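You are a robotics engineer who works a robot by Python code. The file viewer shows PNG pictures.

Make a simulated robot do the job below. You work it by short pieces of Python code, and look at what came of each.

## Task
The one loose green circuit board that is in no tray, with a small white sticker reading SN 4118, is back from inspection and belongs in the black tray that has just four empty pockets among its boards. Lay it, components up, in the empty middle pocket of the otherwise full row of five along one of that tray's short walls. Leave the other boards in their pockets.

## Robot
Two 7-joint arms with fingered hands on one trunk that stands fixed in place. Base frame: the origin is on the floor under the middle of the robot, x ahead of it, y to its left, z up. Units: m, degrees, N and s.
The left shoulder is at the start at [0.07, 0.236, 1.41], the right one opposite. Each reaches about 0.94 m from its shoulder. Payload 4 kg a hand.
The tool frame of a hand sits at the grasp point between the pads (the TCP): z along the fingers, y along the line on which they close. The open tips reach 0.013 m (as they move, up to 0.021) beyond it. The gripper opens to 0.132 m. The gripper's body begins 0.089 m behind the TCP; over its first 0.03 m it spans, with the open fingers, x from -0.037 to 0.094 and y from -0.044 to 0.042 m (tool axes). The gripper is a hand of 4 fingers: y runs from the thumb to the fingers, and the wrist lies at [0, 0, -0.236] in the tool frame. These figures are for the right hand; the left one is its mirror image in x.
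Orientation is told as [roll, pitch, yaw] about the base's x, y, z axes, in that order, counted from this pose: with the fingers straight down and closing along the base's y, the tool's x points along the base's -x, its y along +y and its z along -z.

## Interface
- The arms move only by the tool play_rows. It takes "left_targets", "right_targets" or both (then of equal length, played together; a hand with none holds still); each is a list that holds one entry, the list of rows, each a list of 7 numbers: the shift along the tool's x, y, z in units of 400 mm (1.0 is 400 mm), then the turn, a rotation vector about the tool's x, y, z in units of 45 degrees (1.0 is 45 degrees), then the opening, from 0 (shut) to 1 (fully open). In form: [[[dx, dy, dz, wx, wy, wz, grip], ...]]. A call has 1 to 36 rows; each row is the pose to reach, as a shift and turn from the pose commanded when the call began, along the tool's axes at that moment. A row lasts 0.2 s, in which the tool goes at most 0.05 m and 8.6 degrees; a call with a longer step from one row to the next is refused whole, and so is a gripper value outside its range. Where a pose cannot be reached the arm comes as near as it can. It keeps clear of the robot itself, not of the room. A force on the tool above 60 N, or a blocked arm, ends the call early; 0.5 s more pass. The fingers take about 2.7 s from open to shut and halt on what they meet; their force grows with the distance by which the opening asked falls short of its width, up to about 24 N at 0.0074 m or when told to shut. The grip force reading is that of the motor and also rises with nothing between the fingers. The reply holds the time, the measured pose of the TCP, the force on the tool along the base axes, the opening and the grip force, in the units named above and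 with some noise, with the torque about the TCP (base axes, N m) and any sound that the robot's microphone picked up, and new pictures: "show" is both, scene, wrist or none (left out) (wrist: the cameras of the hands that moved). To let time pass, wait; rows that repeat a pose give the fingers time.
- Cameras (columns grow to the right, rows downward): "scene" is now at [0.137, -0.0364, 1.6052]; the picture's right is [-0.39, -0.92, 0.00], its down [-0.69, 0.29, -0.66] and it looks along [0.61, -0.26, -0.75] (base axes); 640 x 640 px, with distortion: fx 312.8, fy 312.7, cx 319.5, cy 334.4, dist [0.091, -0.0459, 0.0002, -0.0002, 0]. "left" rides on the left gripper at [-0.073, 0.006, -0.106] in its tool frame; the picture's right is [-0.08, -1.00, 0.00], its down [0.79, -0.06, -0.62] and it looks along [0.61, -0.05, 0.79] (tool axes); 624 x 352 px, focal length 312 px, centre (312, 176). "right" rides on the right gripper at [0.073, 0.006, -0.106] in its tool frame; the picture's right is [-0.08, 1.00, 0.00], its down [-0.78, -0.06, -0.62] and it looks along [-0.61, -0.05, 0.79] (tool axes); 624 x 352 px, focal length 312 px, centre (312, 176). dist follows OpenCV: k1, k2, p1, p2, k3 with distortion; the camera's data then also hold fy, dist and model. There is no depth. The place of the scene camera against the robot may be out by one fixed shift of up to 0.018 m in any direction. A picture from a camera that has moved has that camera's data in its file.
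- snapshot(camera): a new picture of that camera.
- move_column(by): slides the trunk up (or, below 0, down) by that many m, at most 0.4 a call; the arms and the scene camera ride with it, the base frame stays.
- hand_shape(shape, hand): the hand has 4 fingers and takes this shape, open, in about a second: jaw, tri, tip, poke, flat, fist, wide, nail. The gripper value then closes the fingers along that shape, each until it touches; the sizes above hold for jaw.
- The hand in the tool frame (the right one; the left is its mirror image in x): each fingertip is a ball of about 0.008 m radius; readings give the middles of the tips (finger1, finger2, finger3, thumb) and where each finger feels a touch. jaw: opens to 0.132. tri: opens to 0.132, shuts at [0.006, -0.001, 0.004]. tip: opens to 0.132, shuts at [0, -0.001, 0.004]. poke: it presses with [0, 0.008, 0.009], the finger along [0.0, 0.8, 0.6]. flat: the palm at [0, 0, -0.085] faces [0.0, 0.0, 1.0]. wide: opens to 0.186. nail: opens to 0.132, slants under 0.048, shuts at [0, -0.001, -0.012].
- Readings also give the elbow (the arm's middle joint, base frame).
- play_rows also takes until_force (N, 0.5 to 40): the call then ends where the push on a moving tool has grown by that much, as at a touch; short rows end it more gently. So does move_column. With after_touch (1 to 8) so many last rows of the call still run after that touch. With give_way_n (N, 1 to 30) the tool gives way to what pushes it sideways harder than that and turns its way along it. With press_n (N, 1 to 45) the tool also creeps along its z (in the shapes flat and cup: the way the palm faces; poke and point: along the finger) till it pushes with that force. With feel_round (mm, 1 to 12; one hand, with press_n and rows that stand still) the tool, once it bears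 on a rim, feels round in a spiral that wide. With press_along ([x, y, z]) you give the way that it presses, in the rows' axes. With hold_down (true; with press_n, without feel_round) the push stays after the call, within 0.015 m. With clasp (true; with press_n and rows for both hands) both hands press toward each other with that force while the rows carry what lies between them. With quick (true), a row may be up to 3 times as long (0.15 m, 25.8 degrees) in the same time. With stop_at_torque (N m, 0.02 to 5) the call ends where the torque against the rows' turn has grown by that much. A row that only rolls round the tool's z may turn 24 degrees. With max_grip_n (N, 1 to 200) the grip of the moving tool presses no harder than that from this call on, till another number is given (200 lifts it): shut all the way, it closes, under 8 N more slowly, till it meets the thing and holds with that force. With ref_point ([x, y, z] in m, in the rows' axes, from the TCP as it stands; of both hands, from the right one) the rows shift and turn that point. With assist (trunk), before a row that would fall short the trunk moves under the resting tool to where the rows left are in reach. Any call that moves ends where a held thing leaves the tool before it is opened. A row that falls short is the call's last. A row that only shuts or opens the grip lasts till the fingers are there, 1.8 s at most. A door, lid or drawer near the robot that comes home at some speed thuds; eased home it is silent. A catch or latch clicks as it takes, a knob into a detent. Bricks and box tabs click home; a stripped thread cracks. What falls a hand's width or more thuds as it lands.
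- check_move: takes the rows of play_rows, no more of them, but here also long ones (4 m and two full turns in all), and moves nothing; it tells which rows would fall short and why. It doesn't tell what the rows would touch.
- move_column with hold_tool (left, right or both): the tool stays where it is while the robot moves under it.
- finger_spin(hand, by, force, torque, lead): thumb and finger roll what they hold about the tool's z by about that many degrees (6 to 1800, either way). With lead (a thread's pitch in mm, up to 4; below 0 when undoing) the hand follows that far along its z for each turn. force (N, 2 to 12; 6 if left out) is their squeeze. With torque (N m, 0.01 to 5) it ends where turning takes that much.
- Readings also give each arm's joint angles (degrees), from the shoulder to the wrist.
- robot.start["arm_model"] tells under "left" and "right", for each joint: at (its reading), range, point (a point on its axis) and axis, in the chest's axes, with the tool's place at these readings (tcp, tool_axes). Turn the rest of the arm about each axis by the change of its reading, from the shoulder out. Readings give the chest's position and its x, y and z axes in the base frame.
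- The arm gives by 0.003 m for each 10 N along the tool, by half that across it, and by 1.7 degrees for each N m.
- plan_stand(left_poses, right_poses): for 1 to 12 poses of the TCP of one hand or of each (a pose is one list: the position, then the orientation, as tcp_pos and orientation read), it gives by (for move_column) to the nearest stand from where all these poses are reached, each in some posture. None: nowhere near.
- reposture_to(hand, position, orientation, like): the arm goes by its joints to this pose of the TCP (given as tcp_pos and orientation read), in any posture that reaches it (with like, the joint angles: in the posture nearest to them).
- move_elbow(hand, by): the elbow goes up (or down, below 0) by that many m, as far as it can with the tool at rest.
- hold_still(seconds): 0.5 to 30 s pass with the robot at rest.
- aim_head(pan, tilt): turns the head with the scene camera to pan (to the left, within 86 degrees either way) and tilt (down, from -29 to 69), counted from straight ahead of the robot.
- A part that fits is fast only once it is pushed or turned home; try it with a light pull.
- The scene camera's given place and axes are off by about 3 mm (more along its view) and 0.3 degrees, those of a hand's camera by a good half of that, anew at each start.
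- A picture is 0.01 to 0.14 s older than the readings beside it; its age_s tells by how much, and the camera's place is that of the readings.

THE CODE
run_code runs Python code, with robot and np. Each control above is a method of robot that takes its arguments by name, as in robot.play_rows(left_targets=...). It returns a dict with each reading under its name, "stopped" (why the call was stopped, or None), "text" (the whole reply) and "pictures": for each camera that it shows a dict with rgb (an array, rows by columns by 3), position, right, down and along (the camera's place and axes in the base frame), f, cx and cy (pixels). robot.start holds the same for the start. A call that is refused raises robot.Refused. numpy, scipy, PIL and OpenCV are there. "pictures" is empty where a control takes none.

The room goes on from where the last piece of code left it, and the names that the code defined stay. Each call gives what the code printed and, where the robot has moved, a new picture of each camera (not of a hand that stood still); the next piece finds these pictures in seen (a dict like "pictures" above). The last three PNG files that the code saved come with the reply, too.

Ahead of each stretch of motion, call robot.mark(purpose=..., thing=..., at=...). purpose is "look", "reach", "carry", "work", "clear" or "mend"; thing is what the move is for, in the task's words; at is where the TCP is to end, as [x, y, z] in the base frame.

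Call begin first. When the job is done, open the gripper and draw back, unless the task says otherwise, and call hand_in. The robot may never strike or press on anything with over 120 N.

Request:
begin()

```text
The code runs in /workdir/runs/start0.
t: 0.0
left_tcp_pos: [0.4823, 0.059, 1.4504]
left_orientation: [0.1, 0.1, 0.0]
left_wrist_force: [-0.6, 0.6, 0.2]
left_wrist_torque: [-0.02, 0.0, 0.01]
left_gripper_width: 0.1321
left_grip_force: 0.1
left_shape: jaw
left_fingertips: [[-0.0234, 0.074, 0.0051], [-0.0001, 0.0732, 0.005], [0.0237, 0.074, 0.0052], [-0.0002, -0.076, 0.0036]]
left_joint angles: [159.8, 4.6, -132.9, 88.6, -62.6, 70.0, -106.6]
left_elbow: [0.2111, 0.2381, 1.7288]
right_tcp_pos: [0.3432, -0.2275, 1.4504]
right_orientation: [0.1, 0.1, 0.0]
right_wrist_force: [-0.7, -0.5, 0.9]
right_wrist_torque: [-0.02, 0.0, 0.01]
right_gripper_width: 0.132
right_grip_force: 0.0
right_shape: jaw
right_fingertips: [[0.0225, 0.0743, 0.005], [-0.0007, 0.0737, 0.0044], [-0.0225, 0.0736, 0.0041], [-0.0001, -0.0754, 0.004]]
right_joint angles: [-0.2, 146.5, 45.3, 119.8, -78.6, 66.4, 62.8]
right_elbow: [0.0931, -0.4059, 1.7138]
trunk travel left (down, up): [-0.889, 0.051]
chest position: [0.0037, -0.0015, 1.4102]
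chest axes: [[1.0, 0.0, -0.0023], [0.0, 1.0, 0.0008], [0.0023, -0.0008, 1.0]]
head pan, tilt: [-22.9, 48.5]
at 0 s; pictures: scene, right, left
```

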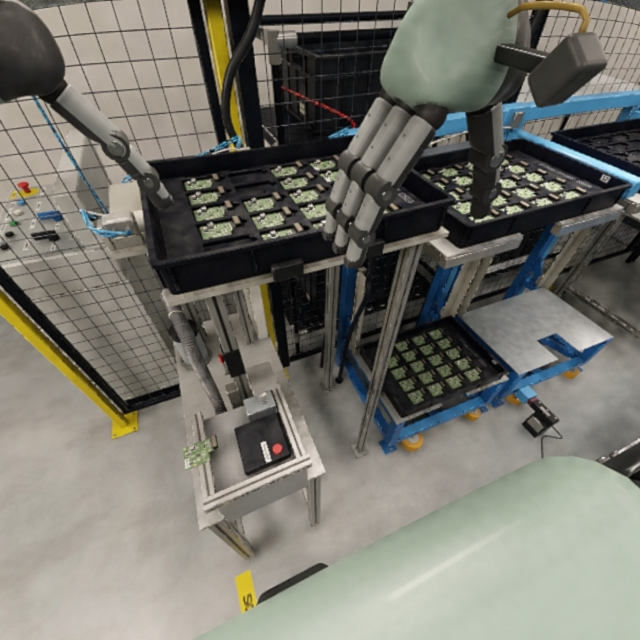

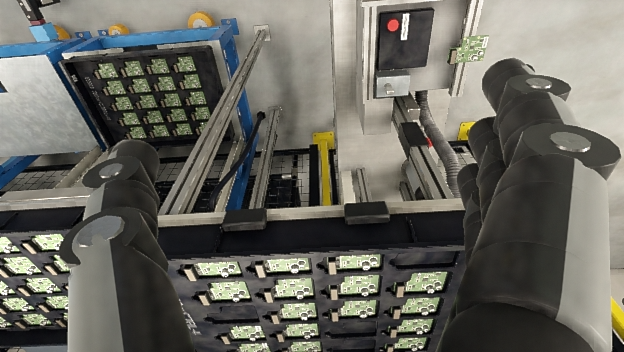

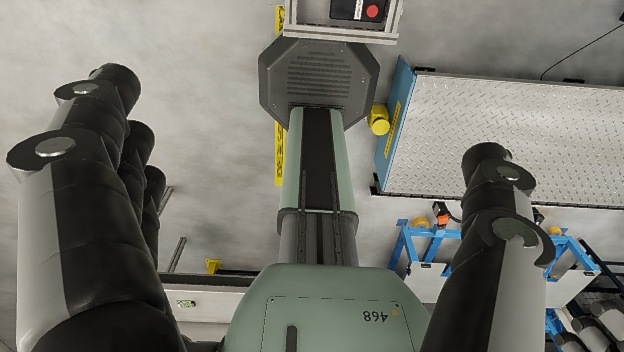

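```python
from PIL import Image
import cv2
print(robot.start.keys())
P0=robot.start['pictures']
for k,v in P0.items():
    print(k,{a:(b if a!='rgb' else b.shape) for a,b in v.items()})
def up(img,box=None,s=3,name='a.png'):
    im=Image.fromarray(img)
    if box: im=im.crop(box)
    im=im.resize((im.width*s,im.height*s),Image.LANCZOS); im.save(name)
up(P0['scene']['rgb'],(120,110,480,320),4,'a.png')
up(P0['scene']['rgb'],(160,370,340,550),6,'b.png')
up(P0['right']['rgb'],None,2,'c.png')
print(robot.start['arm_model'])
```

```text
dict_keys(['stopped', 'text', 't', 'left_tcp_pos', 'left_orientation', 'left_wrist_force', 'left_wrist_torque', 'left_gripper_width', 'left_grip_force', 'left_shape', 'left_fingertips', 'left_joint angles', 'left_elbow', 'right_tcp_pos', 'right_orientation', 'right_wrist_force', 'right_wrist_torque', 'right_gripper_width', 'right_grip_force', 'right_shape', 'right_fingertips', 'right_joint angles', 'right_elbow', 'trunk travel left (down, up)', 'chest position', 'chest axes', 'head pan, tilt', 'pictures', 'arm_model'])
scene {'position': array([ 0.137 , -0.0364,  1.6052]), 'right': array([-3.893e-01, -9.211e-01,  2.000e-04]), 'down': array([-0.6911,  0.2919, -0.6612]), 'along': array([ 0.609 , -0.2575, -0.7502]), 'f': 312.8, 'cx': 319.5, 'cy': 334.4, 'fy': 312.7, 'dist': array([ 0.091 , -0.0459,  0.0002, -0.0002,  0.    ]), 'model': 'radial', 'age_s': 0.044, 'rgb': (640, 640, 3)}
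right {'position': array([ 0.2707, -0.2209,  1.5562]), 'right': array([0.0772, 0.997 , 0.0015]), 'down': array([ 0.7852, -0.0617,  0.6162]), 'along': array([ 0.6145, -0.0464, -0.7875]), 'f': 312.5, 'cx': 312.0, 'cy': 176.0, 'age_s': 0.027, 'rgb': (352, 624, 3)}
left {'position': array([0.556 , 0.0662, 1.5554]), 'right': array([ 7.880e-02, -9.969e-01,  4.000e-04]), 'down': array([-0.7838, -0.0617,  0.618 ]), 'along': array([-0.6161, -0.049 , -0.7862]), 'f': 312.5, 'cx': 312.0, 'cy': 176.0, 'age_s': 0.028, 'rgb': (352, 624, 3)}
{'left': {'at': [159.84, 4.59, -132.95, 88.6, -62.62, 69.95, -106.6], 'range': [[-66.0, 170.0], [-23.0, 147.0], [-147.0, 147.0], [2.0, 144.0], [-84.0, 84.0], [-115.0, 115.0], [-172.0, 172.0]], 'point': [[0.0667, 0.1634, 0.0003], [0.0667, 0.2366, 0.0002], [0.1023, 0.245, 0.0978], [0.206, 0.2418, 0.32], [0.4035, 0.041, 0.3061], [0.4742, 0.0621, 0.2794], [0.4744, 0.062, 0.2244]], 'axis': [[0.0, -1.0, 0.0008], [-0.9395, 0.0003, 0.3425], [-0.3414, -0.0808, -0.9365], [0.669, 0.6789, -0.3025], [-0.3252, -0.0986, -0.9405], [-0.2857, 0.9583, -0.0016], [-0.0035, 0.0006, 1.0]], 'slides': [False, False, False, False, False, False, False], 'tcp': [0.4751, 0.0619, 0.0431], 'tool_axes': [[-1.0, -0.0001, -0.0035], [0.0, 1.0, -0.0006], [0.0035, -0.0006, -1.0]]}, 'right': {'at': [-0.22, 146.53, 45.33, 119.81, -78.65, 66.44, 62.75], 'range': [[-66.0, 170.0], [-23.0, 147.0], [-147.0, 147.0], [2.0, 144.0], [-84.0, 84.0], [-115.0, 115.0], [-172.0, 172.0]], 'point': [[0.0667, -0.1612, 0.0006], [0.0667, -0.2344, 0.0006], [0.0669, -0.2918, 0.0876], [0.0893, -0.4071, 0.3028], [0.2711, -0.1919, 0.3103], [0.3352, -0.2248, 0.2793], [0.3355, -0.2249, 0.2243]], 'axis': [[0.0, -1.0, 0.0008], [-1.0, 0.0, 0.0015], [0.0013, -0.5509, 0.8346], [-0.7105, 0.5868, 0.3884], [0.351, -0.183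, 0.9183], [0.4581, 0.8889, 0.002], [0.0047, -0.0002, -1.0]], 'slides': [False, False, False, False, False, False, False], 'tcp': [0.3364, -0.2249, 0.0429], 'tool_axes': [[-1.0, 0.0003, -0.0047], [0.0003, 1.0, -0.0002], [0.0047, -0.0002, -1.0]]}}
at 0 s; pictures: a.png, b.png, c.png
```

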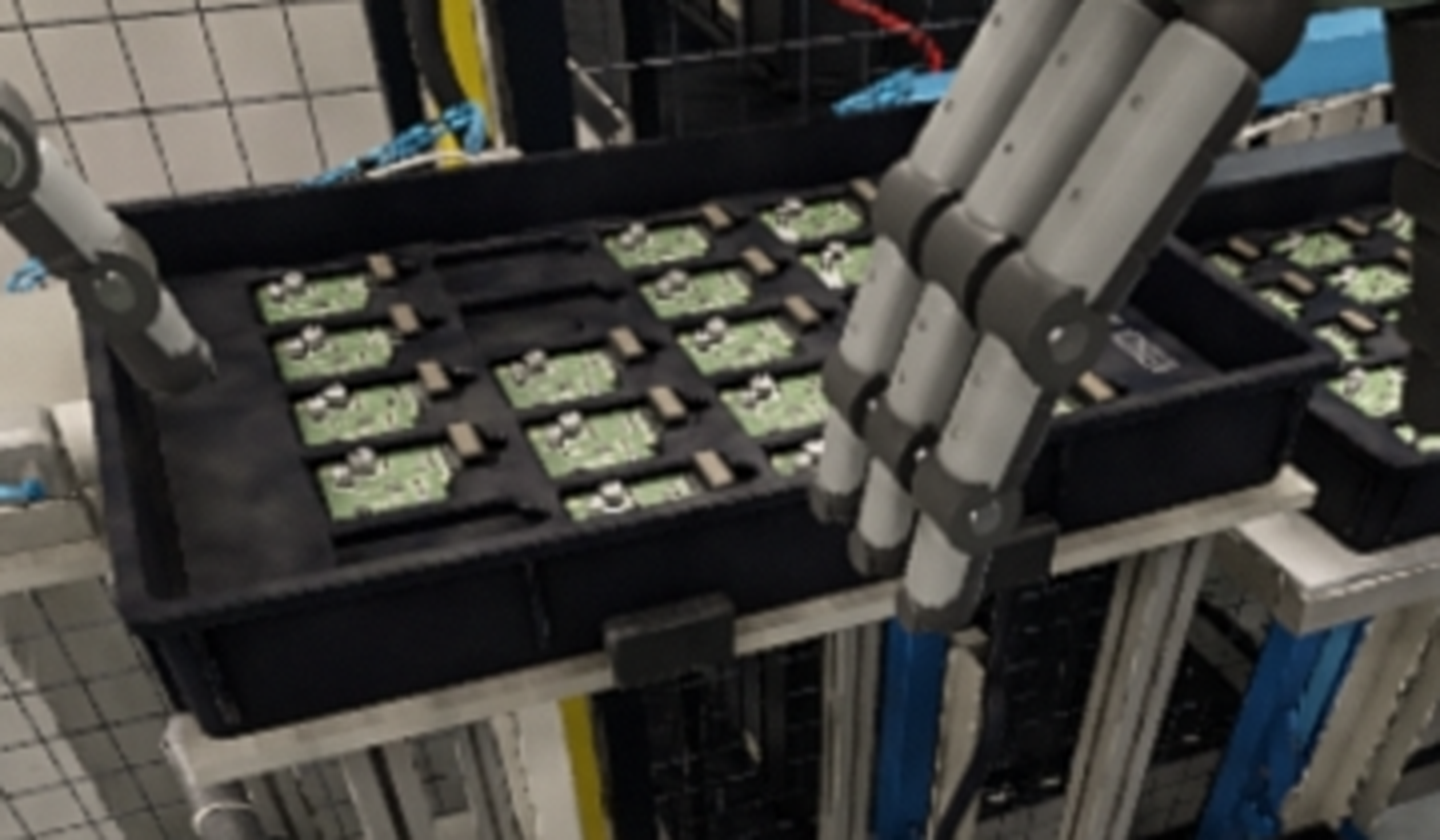

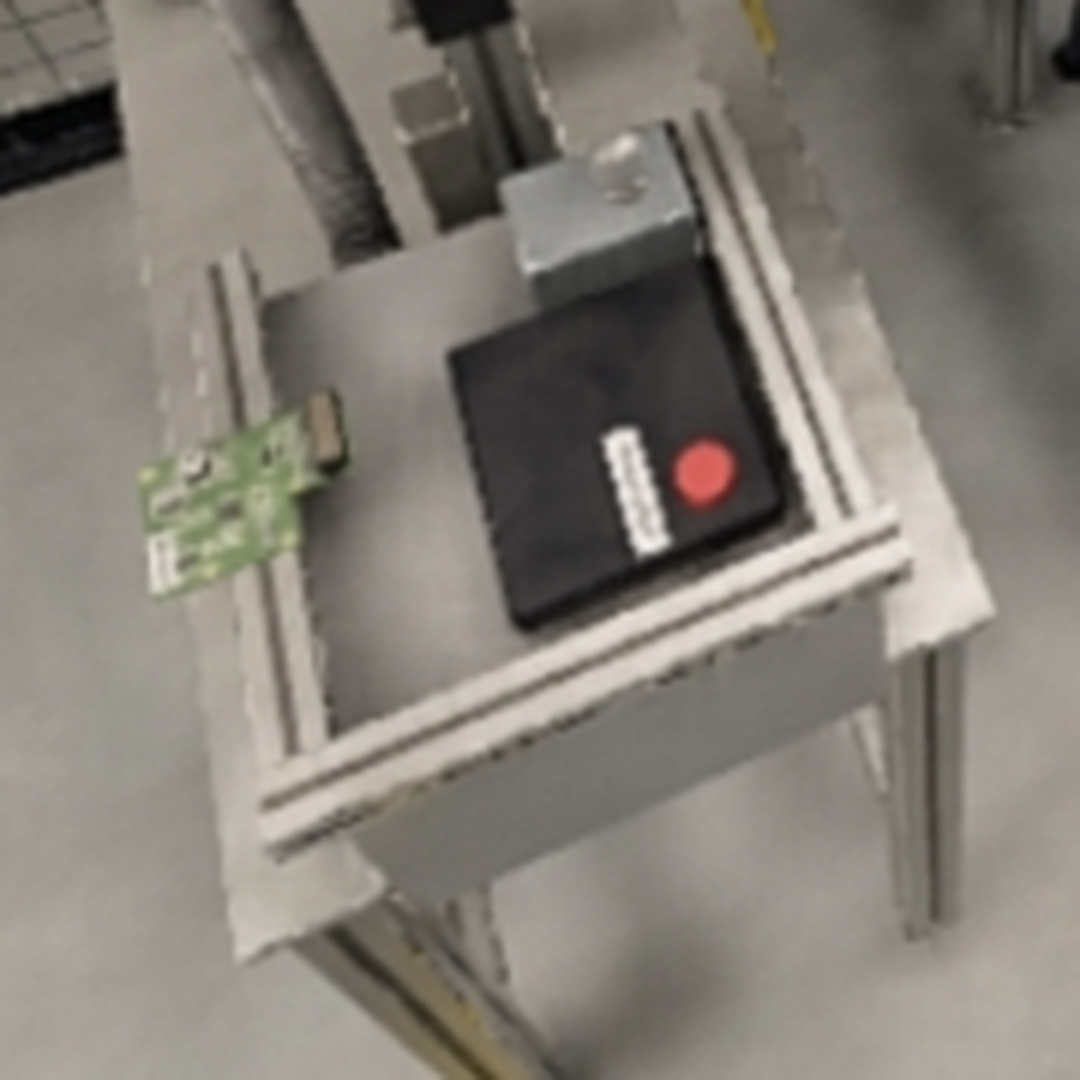

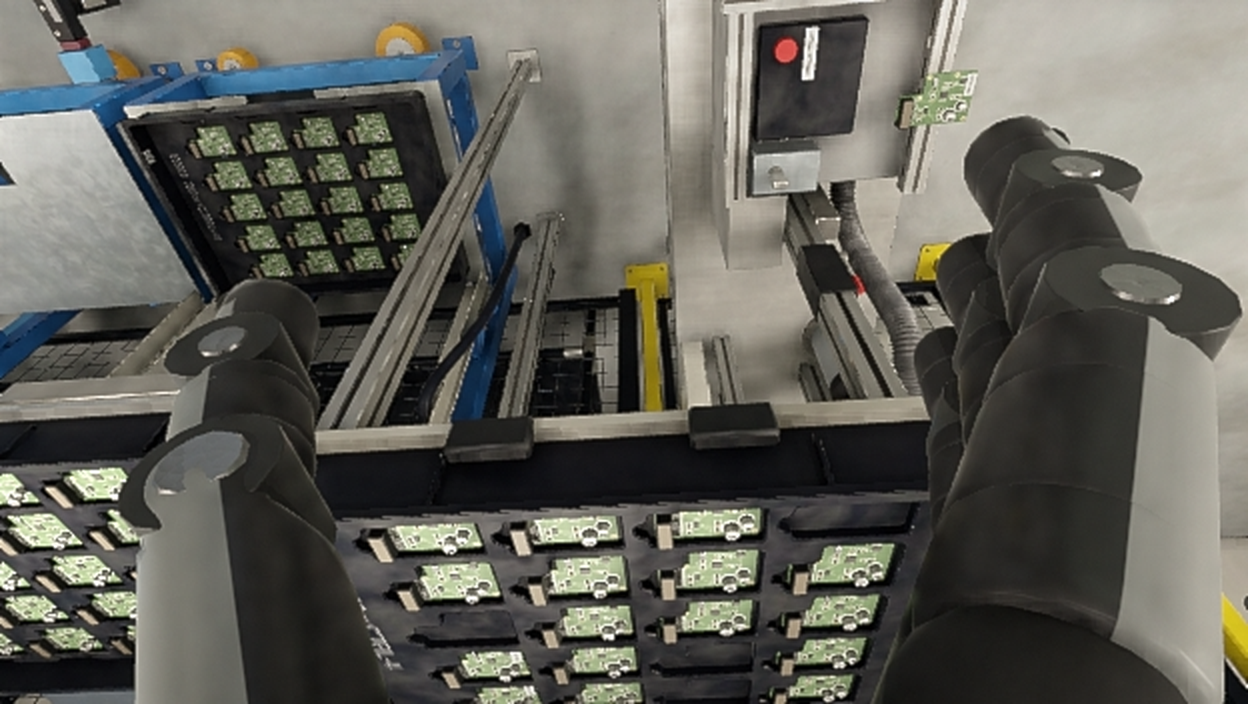

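```python
from scipy.spatial.transform import Rotation as R
def ray(c,uv):
    u,v=uv
    if 'dist' in c and c['dist'] is not None and np.any(c['dist']):
        K=np.array([[c['f'],0,c['cx']],[0,c.get('fy',c['f']),c['cy']],[0,0,1.]])
        x,y=cv2.undistortPoints(np.array([[[u,v]]],float),K,np.array(c['dist'],float))[0,0]
    else:
        x,y=(u-c['cx'])/c['f'],(v-c['cy'])/c['f']
    d=x*np.array(c['right'])+y*np.array(c['down'])+np.array(c['along'])
    return np.array(c['position'],float),d/np.linalg.norm(d)
def proj(c,p):
    p=np.atleast_2d(np.array(p,float))-c['position']
    q=np.stack([p@c['right'],p@c['down'],p@c['along']],1)
    if 'dist' in c and c['dist'] is not None and np.any(c['dist']):
        K=np.array([[c['f'],0,c['cx']],[0,c.get('fy',c['f']),c['cy']],[0,0,1.]])
        return cv2.projectPoints(q,np.zeros(3),np.zeros(3),K,np.array(c['dist'],float))[0][:,0]
    return np.stack([c['cx']+c['f']*q[:,0]/q[:,2],c['cy']+c['f']*q[:,1]/q[:,2]],1)
def tri(*obs):
    A=np.zeros((3,3));b=np.zeros(3);rs=[]
    for c,uv in obs:
        o,d=ray(c,uv);M=np.eye(3)-np.outer(d,d);A+=M;b+=M@o;rs.append((o,M))
    p=np.linalg.solve(A,b)
    return p,[float(np.linalg.norm(M@(p-o))) for o,M in rs]
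def onz(c,uv,z):
    o,d=ray(c,uv);return o+d*(z-o[2])/d[2]
def zoom(img,box,s,name,grid=10,pts=None,gamma=1.0):
    from PIL import ImageDraw
    if gamma!=1.0: img=(255*(img/255.)**gamma).astype(np.uint8)
    im=Image.fromarray(img).crop(box); im=im.resize((im.width*s,im.height*s),Image.BICUBIC)
    d=ImageDraw.Draw(im)
    if grid:
        for u in range((box[0]//grid+1)*grid,box[2],grid):
            x=(u-box[0]+.5)*s; d.line([x,0,x,8],fill=(255,255,0)); d.text((x+2,8),str(u),fill=(255,255,0))
        for v in range((box[1]//grid+1)*grid,box[3],grid):
            y=(v-box[1]+.5)*s; d.line([0,y,8,y],fill=(255,255,0)); d.text((10,y-4),str(v),fill=(255,255,0))
    if pts is not None:
        for u,v in pts:
            x=(u-box[0]+.5)*s;y=(v-box[1]+.5)*s; d.ellipse([x-3,y-3,x+3,y+3],outline=(255,0,0))
    im.save(name)
np.set_printoptions(precision=4,suppress=True)
zoom(P0['scene']['rgb'],(175,425,235,485),16,'a.png')
zoom(P0['right']['rgb'],(440,20,500,80),16,'b.png')
zoom(P0['left']['rgb'],(150,270,230,330),10,'c.png')
```

```text
at 0 s; pictures: a.png, b.png, c.png
```

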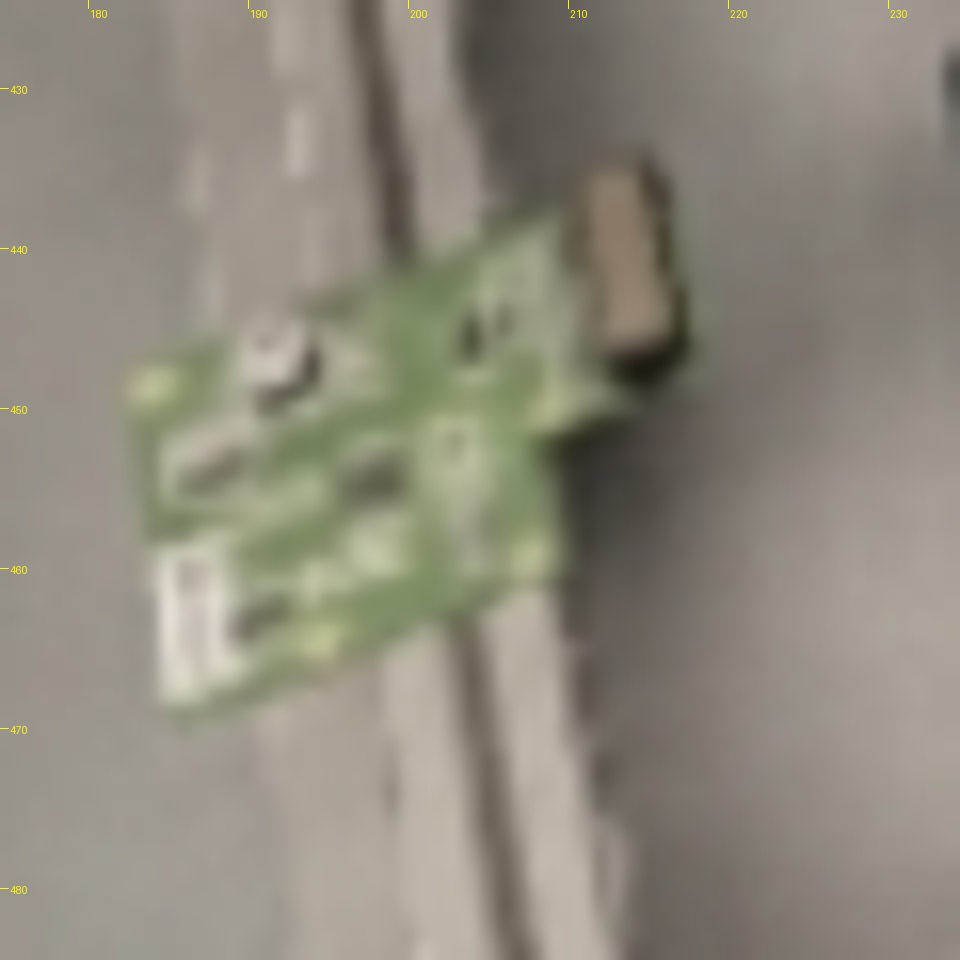

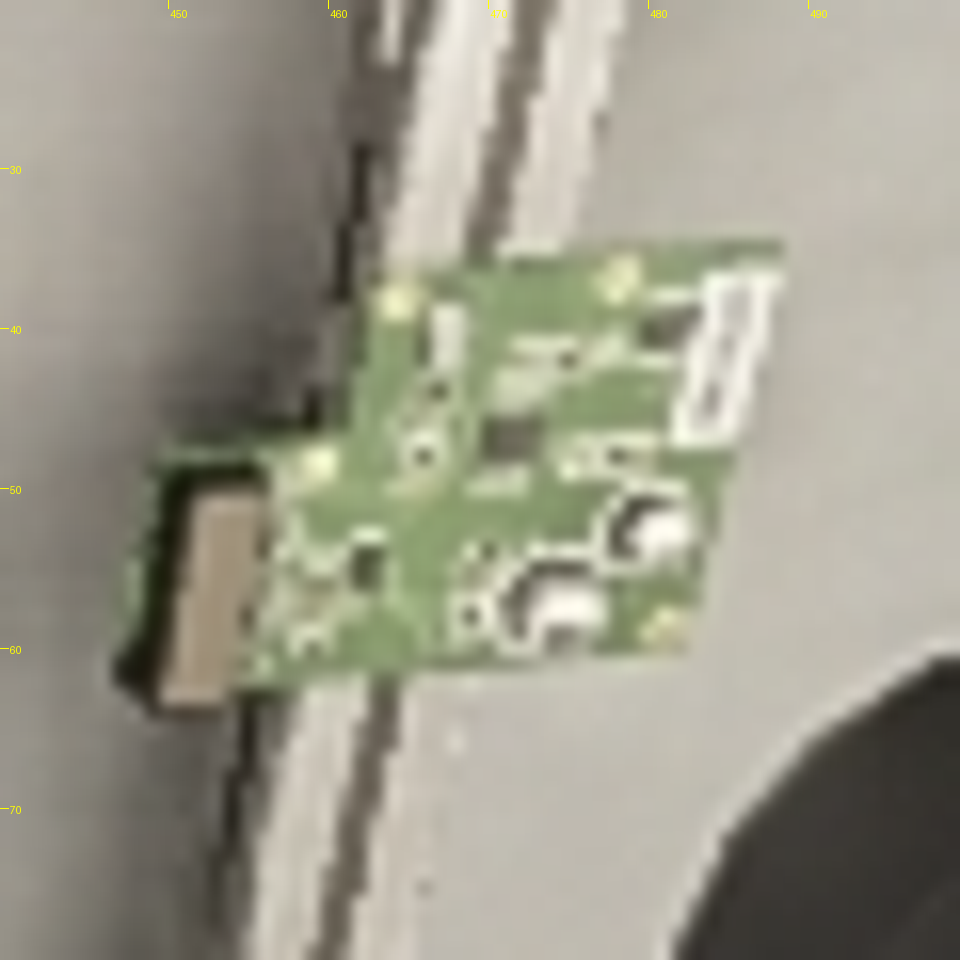

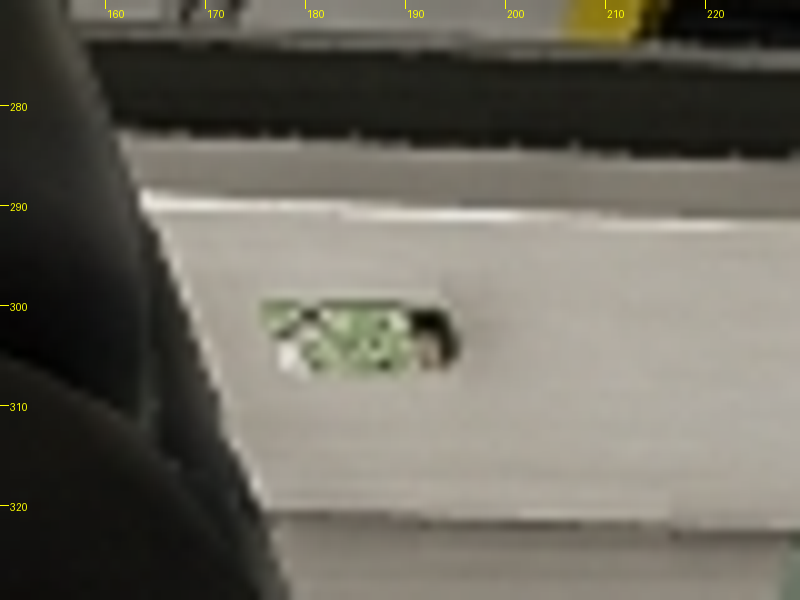

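```python
S=P0['scene'];Rr=P0['right']
pairs={'near-left':((184.8,470),(488.7,34.3)),'far-left':((182.2,447.5),(482.3,60.3)),'near-right':((209.8,460.7),(463,36.3)),
'notch':((208.7,451.7),(461,46.3)),'tab near':((218,448.3),(449,47.7)),'pad far left':((184,448.6),(481,58.7)),'pad near right':((207.6,459.3),(464.3,38.3)),'pad notch':((209,450),(459.4,48.5)),'pad near':((194.3,464.5),(478.2,37)),'conn top':((213.5,440.7),(452.7,56.7)),'cap':((191.5,446.3),(475,57.3))}
for k,(a,b) in pairs.items(): print(k,*tri((S,a),(Rr,b)))
zoom(Rr['rgb'],(160,235,330,352),7,'a.png',gamma=0.6)
zoom(Rr['rgb'],(310,235,480,352),7,'b.png',gamma=0.6)
zoom(S['rgb'],(170,140,460,280),5,'c.png',gamma=0.6)
```

```text
near-left [0.4744 0.1395 0.8644] [0.008824605467645436, 0.008824605467645567]
far-left [0.527  0.1385 0.8674] [0.008898507710546465, 0.008898507710546236]
near-right [0.4737 0.0865 0.8635] [0.007926936825966832, 0.007926936825966733]
notch [0.4924 0.0844 0.8691] [0.008182855605612462, 0.008182855605612457]
tab near [0.4977 0.0651 0.8561] [0.008603003835334454, 0.008603003835334418]
pad far left [0.5238 0.1355 0.8657] [0.008743189760729263, 0.008743189760729199]
pad near right [0.4781 0.0902 0.8642] [0.008381796475892628, 0.008381796475892747]
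pad notch [0.498  0.0838 0.865 ] [0.008245744752759108, 0.008245744752759236]
pad near [0.478  0.1188 0.8646] [0.008771539803301946, 0.008771539803302045]
conn top [0.5113 0.0692 0.8741] [0.008275005417715368, 0.008275005417715415]
cap [0.516  0.1164 0.8771] [0.009055428810799281, 0.009055428810799288]
at 0 s; pictures: a.png, b.png, c.png
```

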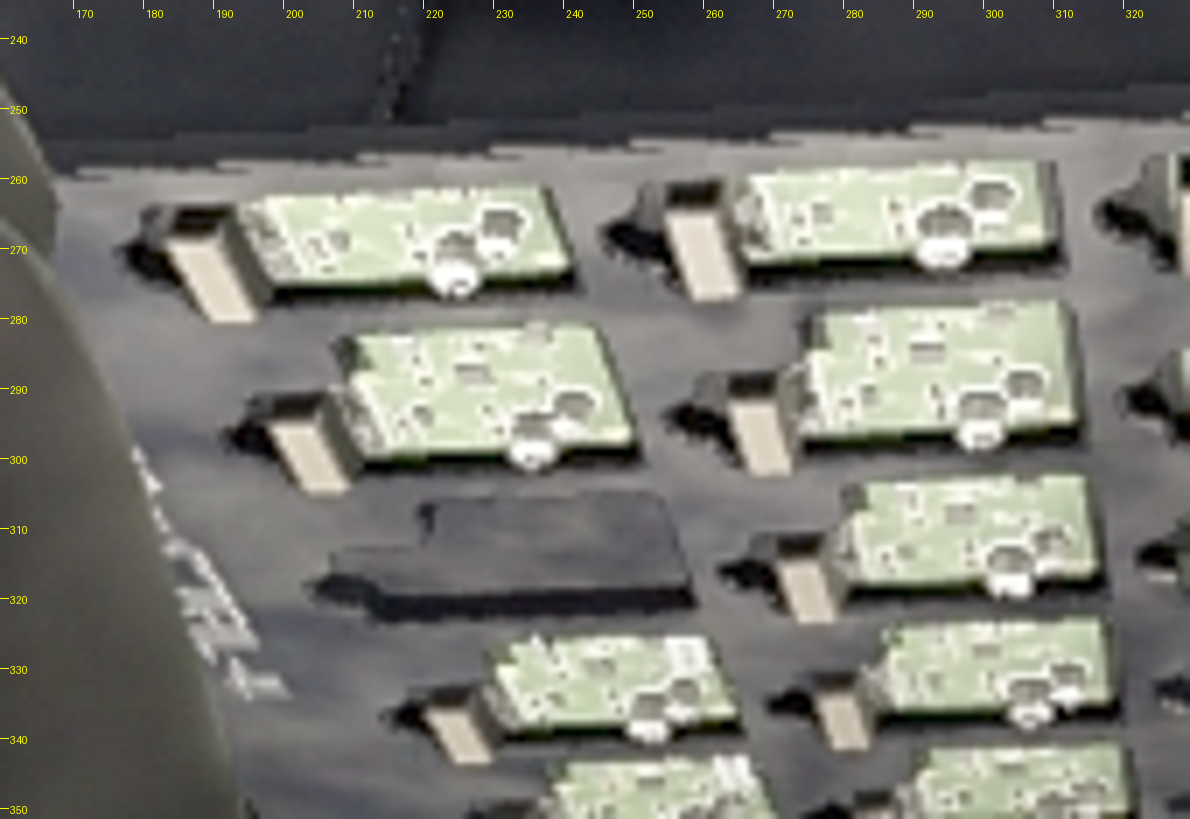

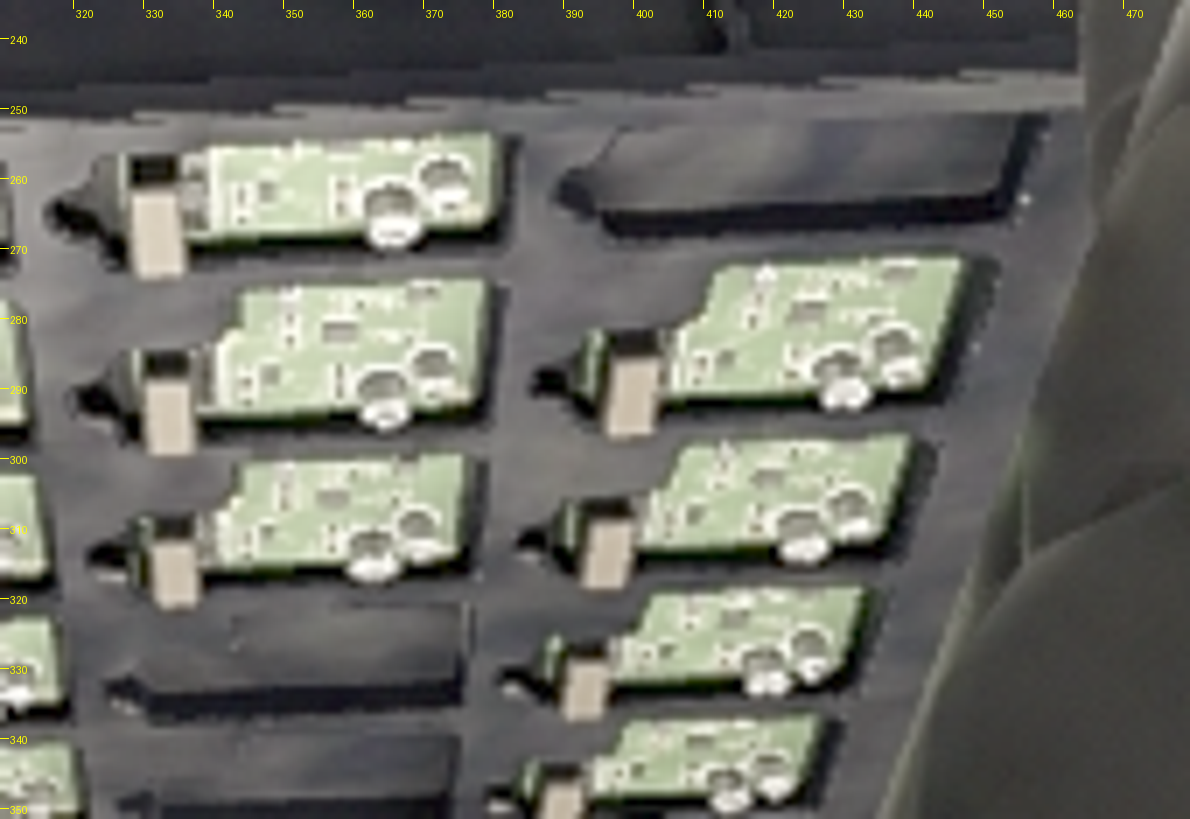

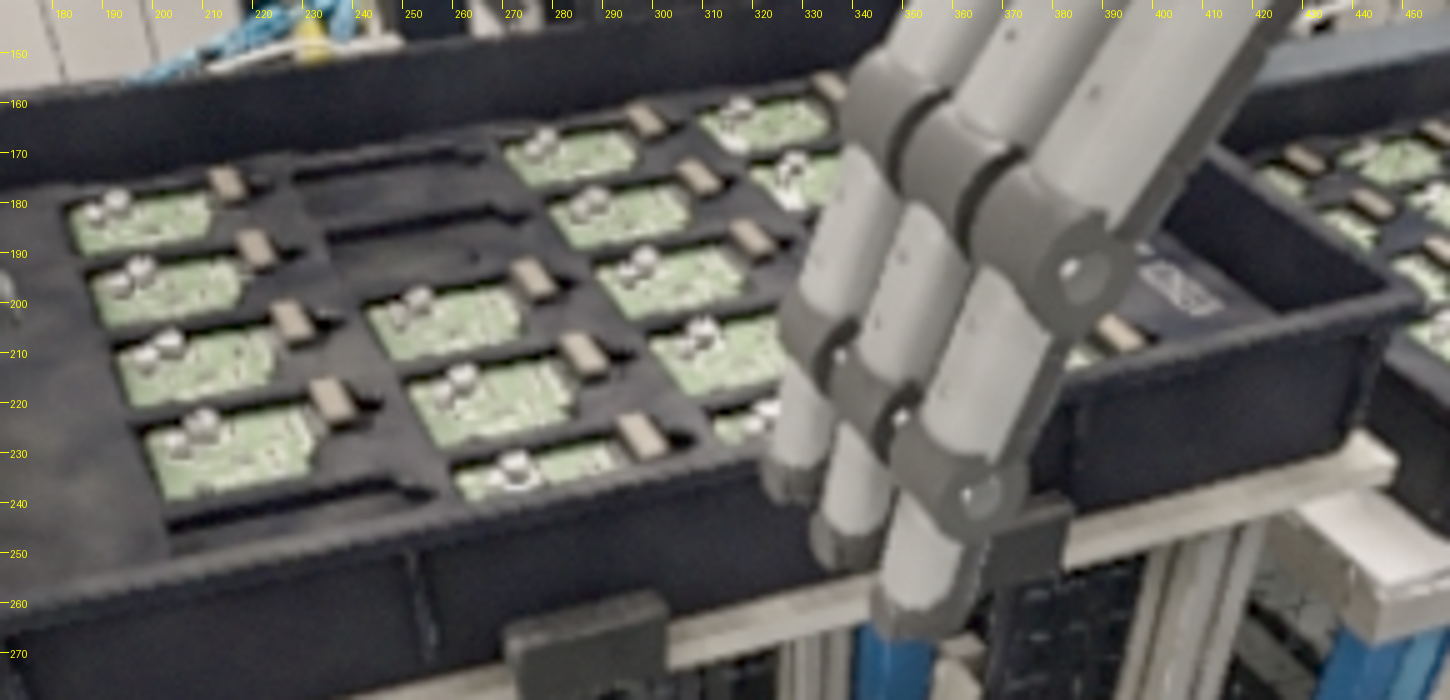

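```python
from scipy.optimize import least_squares
tp={'c1r2':((236.5,219.5),(400,291.3)),'c1r3':((228,203.5),(396.2,313.7)),'c1r4':((221,189),(393.3,332.7)),
'c2r1':((298.5,226),(332.2,267.7)),'c2r2':((286.5,210),(333.7,293.8)),'c2r3':((276,195),(334.6,316.3)),
'c3r3':((320,187),(274.8,318.7)),'c3r4':((309.5,174.8),(280,337.3)),'c4r1':((393.5,206),(189.8,274))}
for k,(a,b) in tp.items(): print(k,*tri((S,a),(Rr,b)))
B0=np.diag([-1.,1,-1])
def rot(o): return R.from_euler('xyz',o,degrees=True).as_matrix()@B0
def ori(M): return R.from_matrix(M@B0).as_euler('xyz',degrees=True)
st=robot.start
tips=[np.array(st[h+'_tcp_pos'])+rot(st[h+'_orientation'])@np.array(t) for h in('right','left') for t in st[h+'_fingertips']]
pp=proj(S,tips);print(pp)
zoom(S['rgb'],(300,180,520,290),6,'a.png',pts=pp,gamma=0.6)
zoom(S['rgb'],(120,150,220,240),8,'b.png',pts=pp,gamma=0.6)
```

```text
c1r2 [ 0.7365 -0.1141  1.2805] [0.005098325651166582, 0.005098325651166057]
c1r3 [ 0.8107 -0.1133  1.2783] [0.005199697877720965, 0.005199697877721279]
c1r4 [ 0.8784 -0.1131  1.2796] [0.005430453349920649, 0.00543045334992046]
c2r1 [ 0.6672 -0.2194  1.2803] [0.005975092670196456, 0.005975092670196676]
c2r2 [ 0.7425 -0.22    1.2765] [0.005453698566537124, 0.005453698566537074]
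c2r3 [ 0.8187 -0.2212  1.2743] [0.005255616439553009, 0.005255616439553378]
c3r3 [ 0.8254 -0.3307  1.2706] [0.005188782052359658, 0.00518878205235986]
c3r4 [ 0.8934 -0.3309  1.2723] [0.004637596201298777, 0.004637596201298439]
c4r1 [ 0.6723 -0.4371  1.2749] [0.005631761906968676, 0.005631761906969098]
[[362.8024 267.7323]
 [350.9836 252.0717]
 [340.426  239.0225]
 [489.079  216.0638]
 [ -6.0864 226.1976]
 [-10.891  238.8589]
 [-18.2783 253.9062]
 [168.4013 207.302 ]]
at 0 s; pictures: a.png, b.png
```

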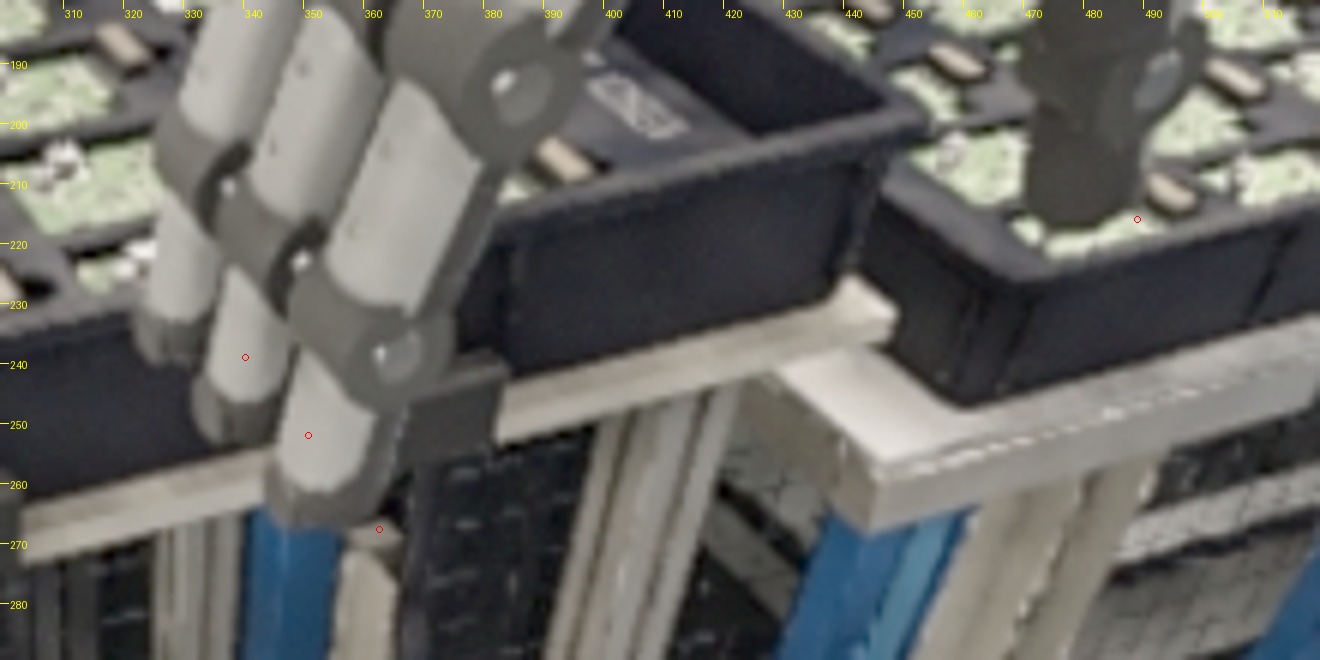

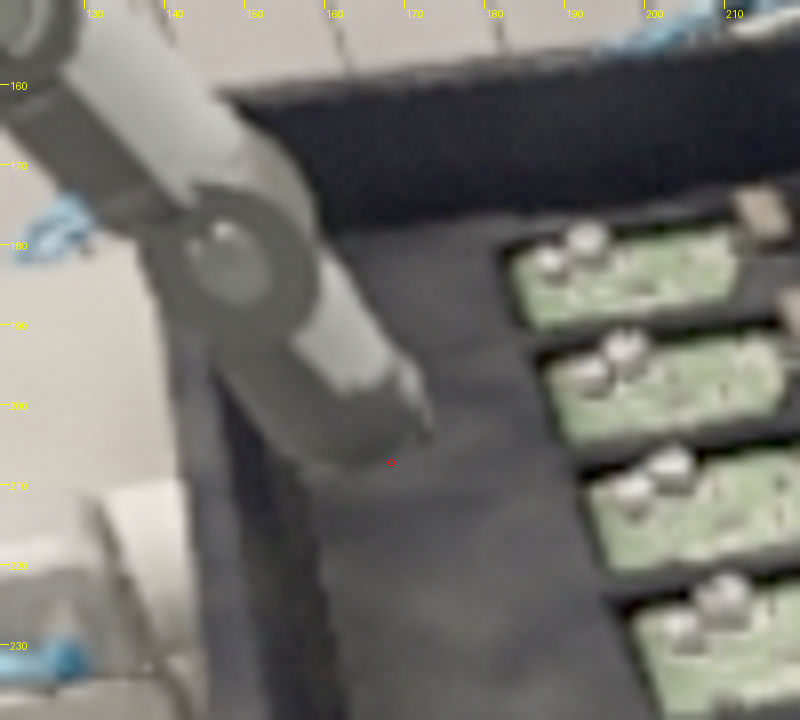

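```python
obs_t=[(tips[0],(352.5,258.5)),(tips[1],(340,245.5)),(tips[2],(330,232.5)),(tips[3],(479.5,208)),(tips[7],(165,199.5))]
def adj(c,dp,dr=(0,0,0)):
    c=dict(c);c['position']=np.array(c['position'])+dp;M=R.from_rotvec(np.radians(dr)).as_matrix()
    for k in('right','down','along'): c[k]=M@np.array(c[k])
    return c
allp={**{k:v for k,v in pairs.items() if k not in('tab near','notch')},**tp}
def res(x):
    c=adj(S,x[:3],x[3:6]);r2=adj(Rr,x[6:9],x[9:12]);r=[]
    for p,uv in obs_t: r+=list((proj(c,p)[0]-uv)/1.5)
    for k,(a,b) in allp.items():
        p,_=tri((c,a),(r2,b)); r+=list((proj(c,p)[0]-a)/.4)+list((proj(r2,p)[0]-b)/.4)
    r+=list(x[:3]/.012)+list(x[3:6]/.3)+list(x[6:9]/.002)+list(x[9:12]/.18)
    return np.array(r)
sol=least_squares(res,np.zeros(12),x_scale=[.01]*3+[.3]*3+[.002]*3+[.2]*3);print(sol.x,sol.cost)
Sx=adj(S,sol.x[:3],sol.x[3:6]);Rx=adj(Rr,sol.x[6:9],sol.x[9:12])
for k,(a,b) in {**pairs,**tp}.items(): print(k,*tri((Sx,a),(Rx,b)))
```

```text
[-0.0128 -0.0044 -0.0009 -0.0204  0.1703  0.2745  0.0008  0.0005  0.0006
  0.114  -0.088  -0.0571] 7.749283818379988
near-left [0.4757 0.1466 0.8429] [0.00017528430913152547, 0.00017528430913167823]
far-left [0.5299 0.1456 0.846 ] [0.00037195449049851406, 0.0003719544904984226]
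near-right [0.4746 0.0917 0.8433] [0.000659791383133361, 0.0006597913831332958]
notch [0.4938 0.0896 0.849 ] [0.00033836247754061646, 0.00033836247754061175]
tab near [0.4993 0.0698 0.8356] [9.528757125425753e-05, 9.528757125427838e-05]
pad far left [0.5265 0.1425 0.8444] [0.00020430388675196892, 0.00020430388675204763]
pad near right [0.4793 0.0955 0.8437] [0.00018839351433474184, 0.00018839351433478494]
pad notch [0.4996 0.089  0.8447] [0.0002749713981873802, 0.00027497139818735434]
pad near [0.4793 0.1252 0.8434] [0.00016345023019351354, 0.00016345023019339068]
conn top [0.5132 0.0739 0.8543] [0.00016349369753971912, 0.0001634936975396914]
cap [0.5184 0.1228 0.8563] [0.0005795689512305577, 0.0005795689512306284]
c1r2 [ 0.7311 -0.1154  1.2797] [0.0003967534439147758, 0.00039675344391485156]
c1r3 [ 0.8052 -0.1144  1.2775] [0.00013616822973239737, 0.0001361682297324125]
c1r4 [ 0.8731 -0.1141  1.2787] [0.00022033829061530522, 0.00022033829061553087]
c2r1 [ 0.6586 -0.2202  1.2817] [0.00028749382417303466, 0.00028749382417305846]
c2r2 [ 0.7325 -0.2205  1.2783] [2.4072737961238585e-05, 2.4072737961550164e-05]
c2r3 [ 0.8078 -0.2215  1.2762] [2.9709000956783504e-05, 2.9709000956595866e-05]
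c3r3 [ 0.8085 -0.328   1.2756] [5.2725835368446645e-05, 5.272583536893362e-05]
c3r4 [ 0.875  -0.328   1.2772] [0.00029862981903785324, 0.00029862981903798605]
c4r1 [ 0.6583 -0.4324  1.2799] [0.00013017638029879953, 0.00013017638029920556]
at 0 s; pictures: none, as the robot has not moved
```

```python
# tray rim from scene picture
print('clip L',tri((Sx,(270.5,263)),(Rx,(389.5,217))))
print('clip L2',tri((Sx,(301,258)),(Rx,(346,218))))
for z in(1.29,1.30,1.31,1.32):
    print(z,[onz(Sx,uv,z).round(3)[:2] for uv in[(150,263),(453,198),(143,162),(412,166)]], onz(Rx,(312,250),z).round(3),onz(Rx,(170,256),z).round(3))
def pose(tilt,yaw=180,roll=0):
    return R.from_euler('x',roll,degrees=True).as_matrix()@R.from_euler('y',-tilt,degrees=True).as_matrix()@R.from_euler('z',yaw,degrees=True).as_matrix()@B0
print(pose(30))
for tl in(0,15,20,25,30,35):
    o=list(ori(pose(tl)))
    r=robot.plan_stand(right_poses=[[0.805,-0.433,1.272]+o,[0.805,-0.433,1.33]+o])
    r2=robot.plan_stand(right_poses=[[0.513,0.074,0.853]+o,[0.805,-0.433,1.272]+o])
    print(tl,np.round(o,1),r['text'],'|',r2['text'])
zoom(S['rgb'],(130,120,470,310),4,'a.png',gamma=0.55,grid=20)
```

```text
clip L (array([ 0.5776, -0.1395,  1.2691]), [0.003619054178830745, 0.0036190541788306053])
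clip L2 (array([ 0.579 , -0.1965,  1.2642]), [0.002992246428295537, 0.002992246428295814])
1.29 [array([0.625, 0.047]), array([ 0.62 , -0.549]), array([1.051, 0.033]), array([ 0.792, -0.562])] [ 0.605 -0.246  1.29 ] [ 0.602 -0.438  1.29 ]
1.3 [array([0.609, 0.044]), array([ 0.604, -0.533]), array([1.022, 0.03 ]), array([ 0.771, -0.545])] [ 0.593 -0.245  1.3  ] [ 0.59 -0.43  1.3 ]
1.31 [array([0.594, 0.041]), array([ 0.589, -0.517]), array([0.992, 0.028]), array([ 0.75 , -0.529])] [ 0.58  -0.244  1.31 ] [ 0.577 -0.422  1.31 ]
1.32 [array([0.578, 0.038]), array([ 0.573, -0.501]), array([0.963, 0.026]), array([ 0.728, -0.512])] [ 0.568 -0.243  1.32 ] [ 0.565 -0.414  1.32 ]
[[ 0.866 -0.     0.5  ]
 [-0.    -1.     0.   ]
 [ 0.5   -0.    -0.866]]
0 [  0.   0. 180.] by: None | by: None
15 [  0.  15. 180.] by: None | by: None
20 [  0.  20. 180.] by: None | by: None
25 [  0.  25. 180.] by: None | by: 0.0
30 [  0.  30. 180.] by: 0.0 | by: 0.0
35 [  0.  35. 180.] by: 0.0 | by: 0.0
at 0 s; pictures: scene, a.png
```

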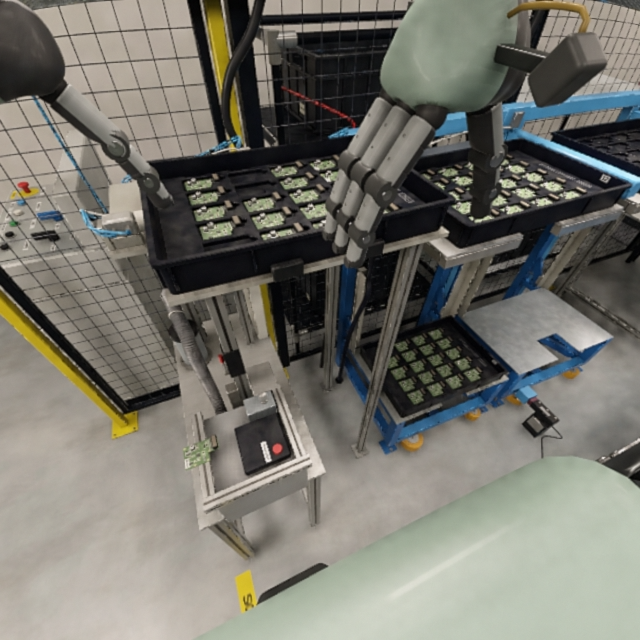

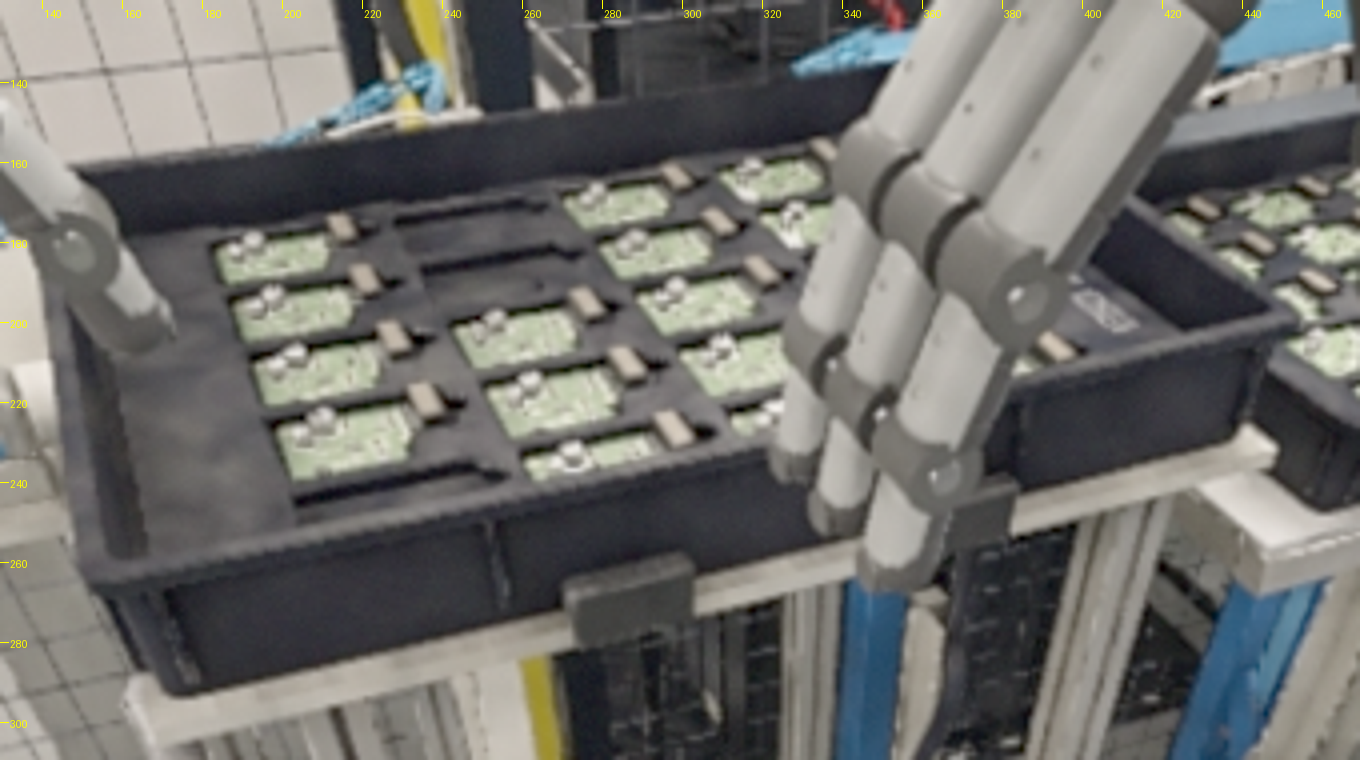

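```python
for tl in(22,25,28,30,33):
    o=list(ori(pose(tl,0)))
    r=robot.plan_stand(right_poses=[[0.803,-0.433,1.275]+o,[0.803,-0.433,1.30]+o,[0.76,-0.433,1.36]+o,[0.51,0.074,0.855]+o])
    print(tl,np.round(o,1),r['text'])
from scipy.spatial.transform import Slerp
from scipy.interpolate import CubicSpline
last=robot.start
def cur(r=None):
    r=r or last
    return np.array(r['right_tcp_pos'],float),rot(r['right_orientation'])
def torows(poses,base=None):
    p0,M0=base or cur()
    return [list(map(float,M0.T@(p-p0)/0.4))+list(map(float,np.degrees(R.from_matrix(M0.T@M).as_rotvec())/45))+[float(g)] for p,M,g in poses]
def path(pts,M1,g0,g1,n,base=None,ease=0.5):
    p0,M0=base or cur()
    P=np.array([p0]+[np.array(p,float) for p in pts])
    d=np.r_[0,np.cumsum(np.linalg.norm(np.diff(P,axis=0),axis=1))];d/=d[-1]
    cs=CubicSpline(d,P,bc_type='natural') if len(P)>2 else (lambda s:P[0]+s*(P[1]-P[0]))
    sl=Slerp([0,1],R.from_matrix([M0,M1]))
    out=[]
    for i in range(1,n+1):
        t=i/n;s=(1-ease)*t+ease*(3*t*t-2*t**3);s=min(s,1.)
        out.append((np.array(cs(s)),sl(s).as_matrix(),g0+(g1-g0)*s))
    return out
ps=path([(0.385,-0.11,1.15),(0.47,0.07,0.935)],pose(15,0),1,0.3,20)
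rows=torows(ps)
print(max(np.linalg.norm(np.diff([cur()[0]]+[p for p,_,_ in ps],axis=0),axis=1)))
print(robot.check_move(right_targets=[rows])['text'])
ps2=ps+[(np.array([0.51,0.074,0.855]),pose(30,0),0.2),(np.array([0.47,0.05,0.95]),pose(30,0),0.2),(np.array([0.42,-0.25,1.2]),pose(30,0),0.2),(np.array([0.52,-0.4,1.38]),pose(30,0),0.2),(np.array([0.76,-0.433,1.36]),pose(30,0),0.2),(np.array([0.803,-0.433,1.30]),pose(30,0),0.2),(np.array([0.803,-0.433,1.275]),pose(30,0),0.2)]
print(robot.check_move(right_targets=[torows(ps2)])['text'])
for nm,uv in dict(railFL=(204,505),railFR=(311,463),red=(277,448),knob=(263,396)).items(): print(nm,onz(Sx,uv,0.843))
print('red',tri((Sx,(277.3,448.5)),(Rx,(393,25))),'knob',tri((Sx,(263,395)),(Rx,(388.5,88))))
print('rail',[onz(Rx,uv,0.8425) for uv in[(464.5,32),(475.8,32),(458,66),(464.5,66)]])
```

```text
22 [  0. -22.   0.] by: None
25 [  0. -25.   0.] by: 0.0
28 [  0. -28.   0.] by: 0.0
30 [  0. -30.   0.] by: 0.0
33 [  0. -33.   0.] by: 0.0
0.037996249445472446
right hand would fall short: row 10, 11, 12, 13, 14, 15, 16, 17, 18, 19, 20 (row 10: joint 1, 2 at its end (1 is at the shoulder); short by 0.007 m and 0.0 degrees; another posture of the arm reaches the last pose; with assist the robot looks for a place from which the rows are in reach)
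right fingertips at the last pose, as now bent (base frame): [[0.449, 0.145, 0.925], [0.471, 0.145, 0.931], [0.494, 0.145, 0.937], [0.471, -0.004, 0.932]]
right hand would fall short: row 10, 11, 12, 13, 14, 15, 16, 17, 18, 19, 20, 21, 22, 23, 24, 26 (row 10: joint 1, 2 at its end (1 is at the shoulder); short by 0.007 m and 0.0 degrees; another posture of the arm reaches the last pose; with assist the robot looks for a place from which the rows are in reach)
right fingertips at the last pose, as now bent (base frame): [[0.784, -0.358, 1.262], [0.804, -0.358, 1.273], [0.824, -0.358, 1.285], [0.804, -0.507, 1.274]]
railFL [0.3855 0.1173 0.843 ]
railFR [ 0.3756 -0.1253  0.843 ]
red [ 0.4403 -0.062   0.843 ]
knob [ 0.5917 -0.0691  0.843 ]
red (array([ 0.4387, -0.0615,  0.8463]), [0.001377673787832731, 0.0013776737878327533]) knob (array([ 0.5595, -0.0694,  0.8953]), [0.0028762161364417243, 0.0028762161364417078])
rail [array([0.4668, 0.0938, 0.8425]), array([0.4687, 0.1179, 0.8425]), array([0.5396, 0.0951, 0.8425]), array([0.5407, 0.1099, 0.8425])]
at 0 s; pictures: scene
```

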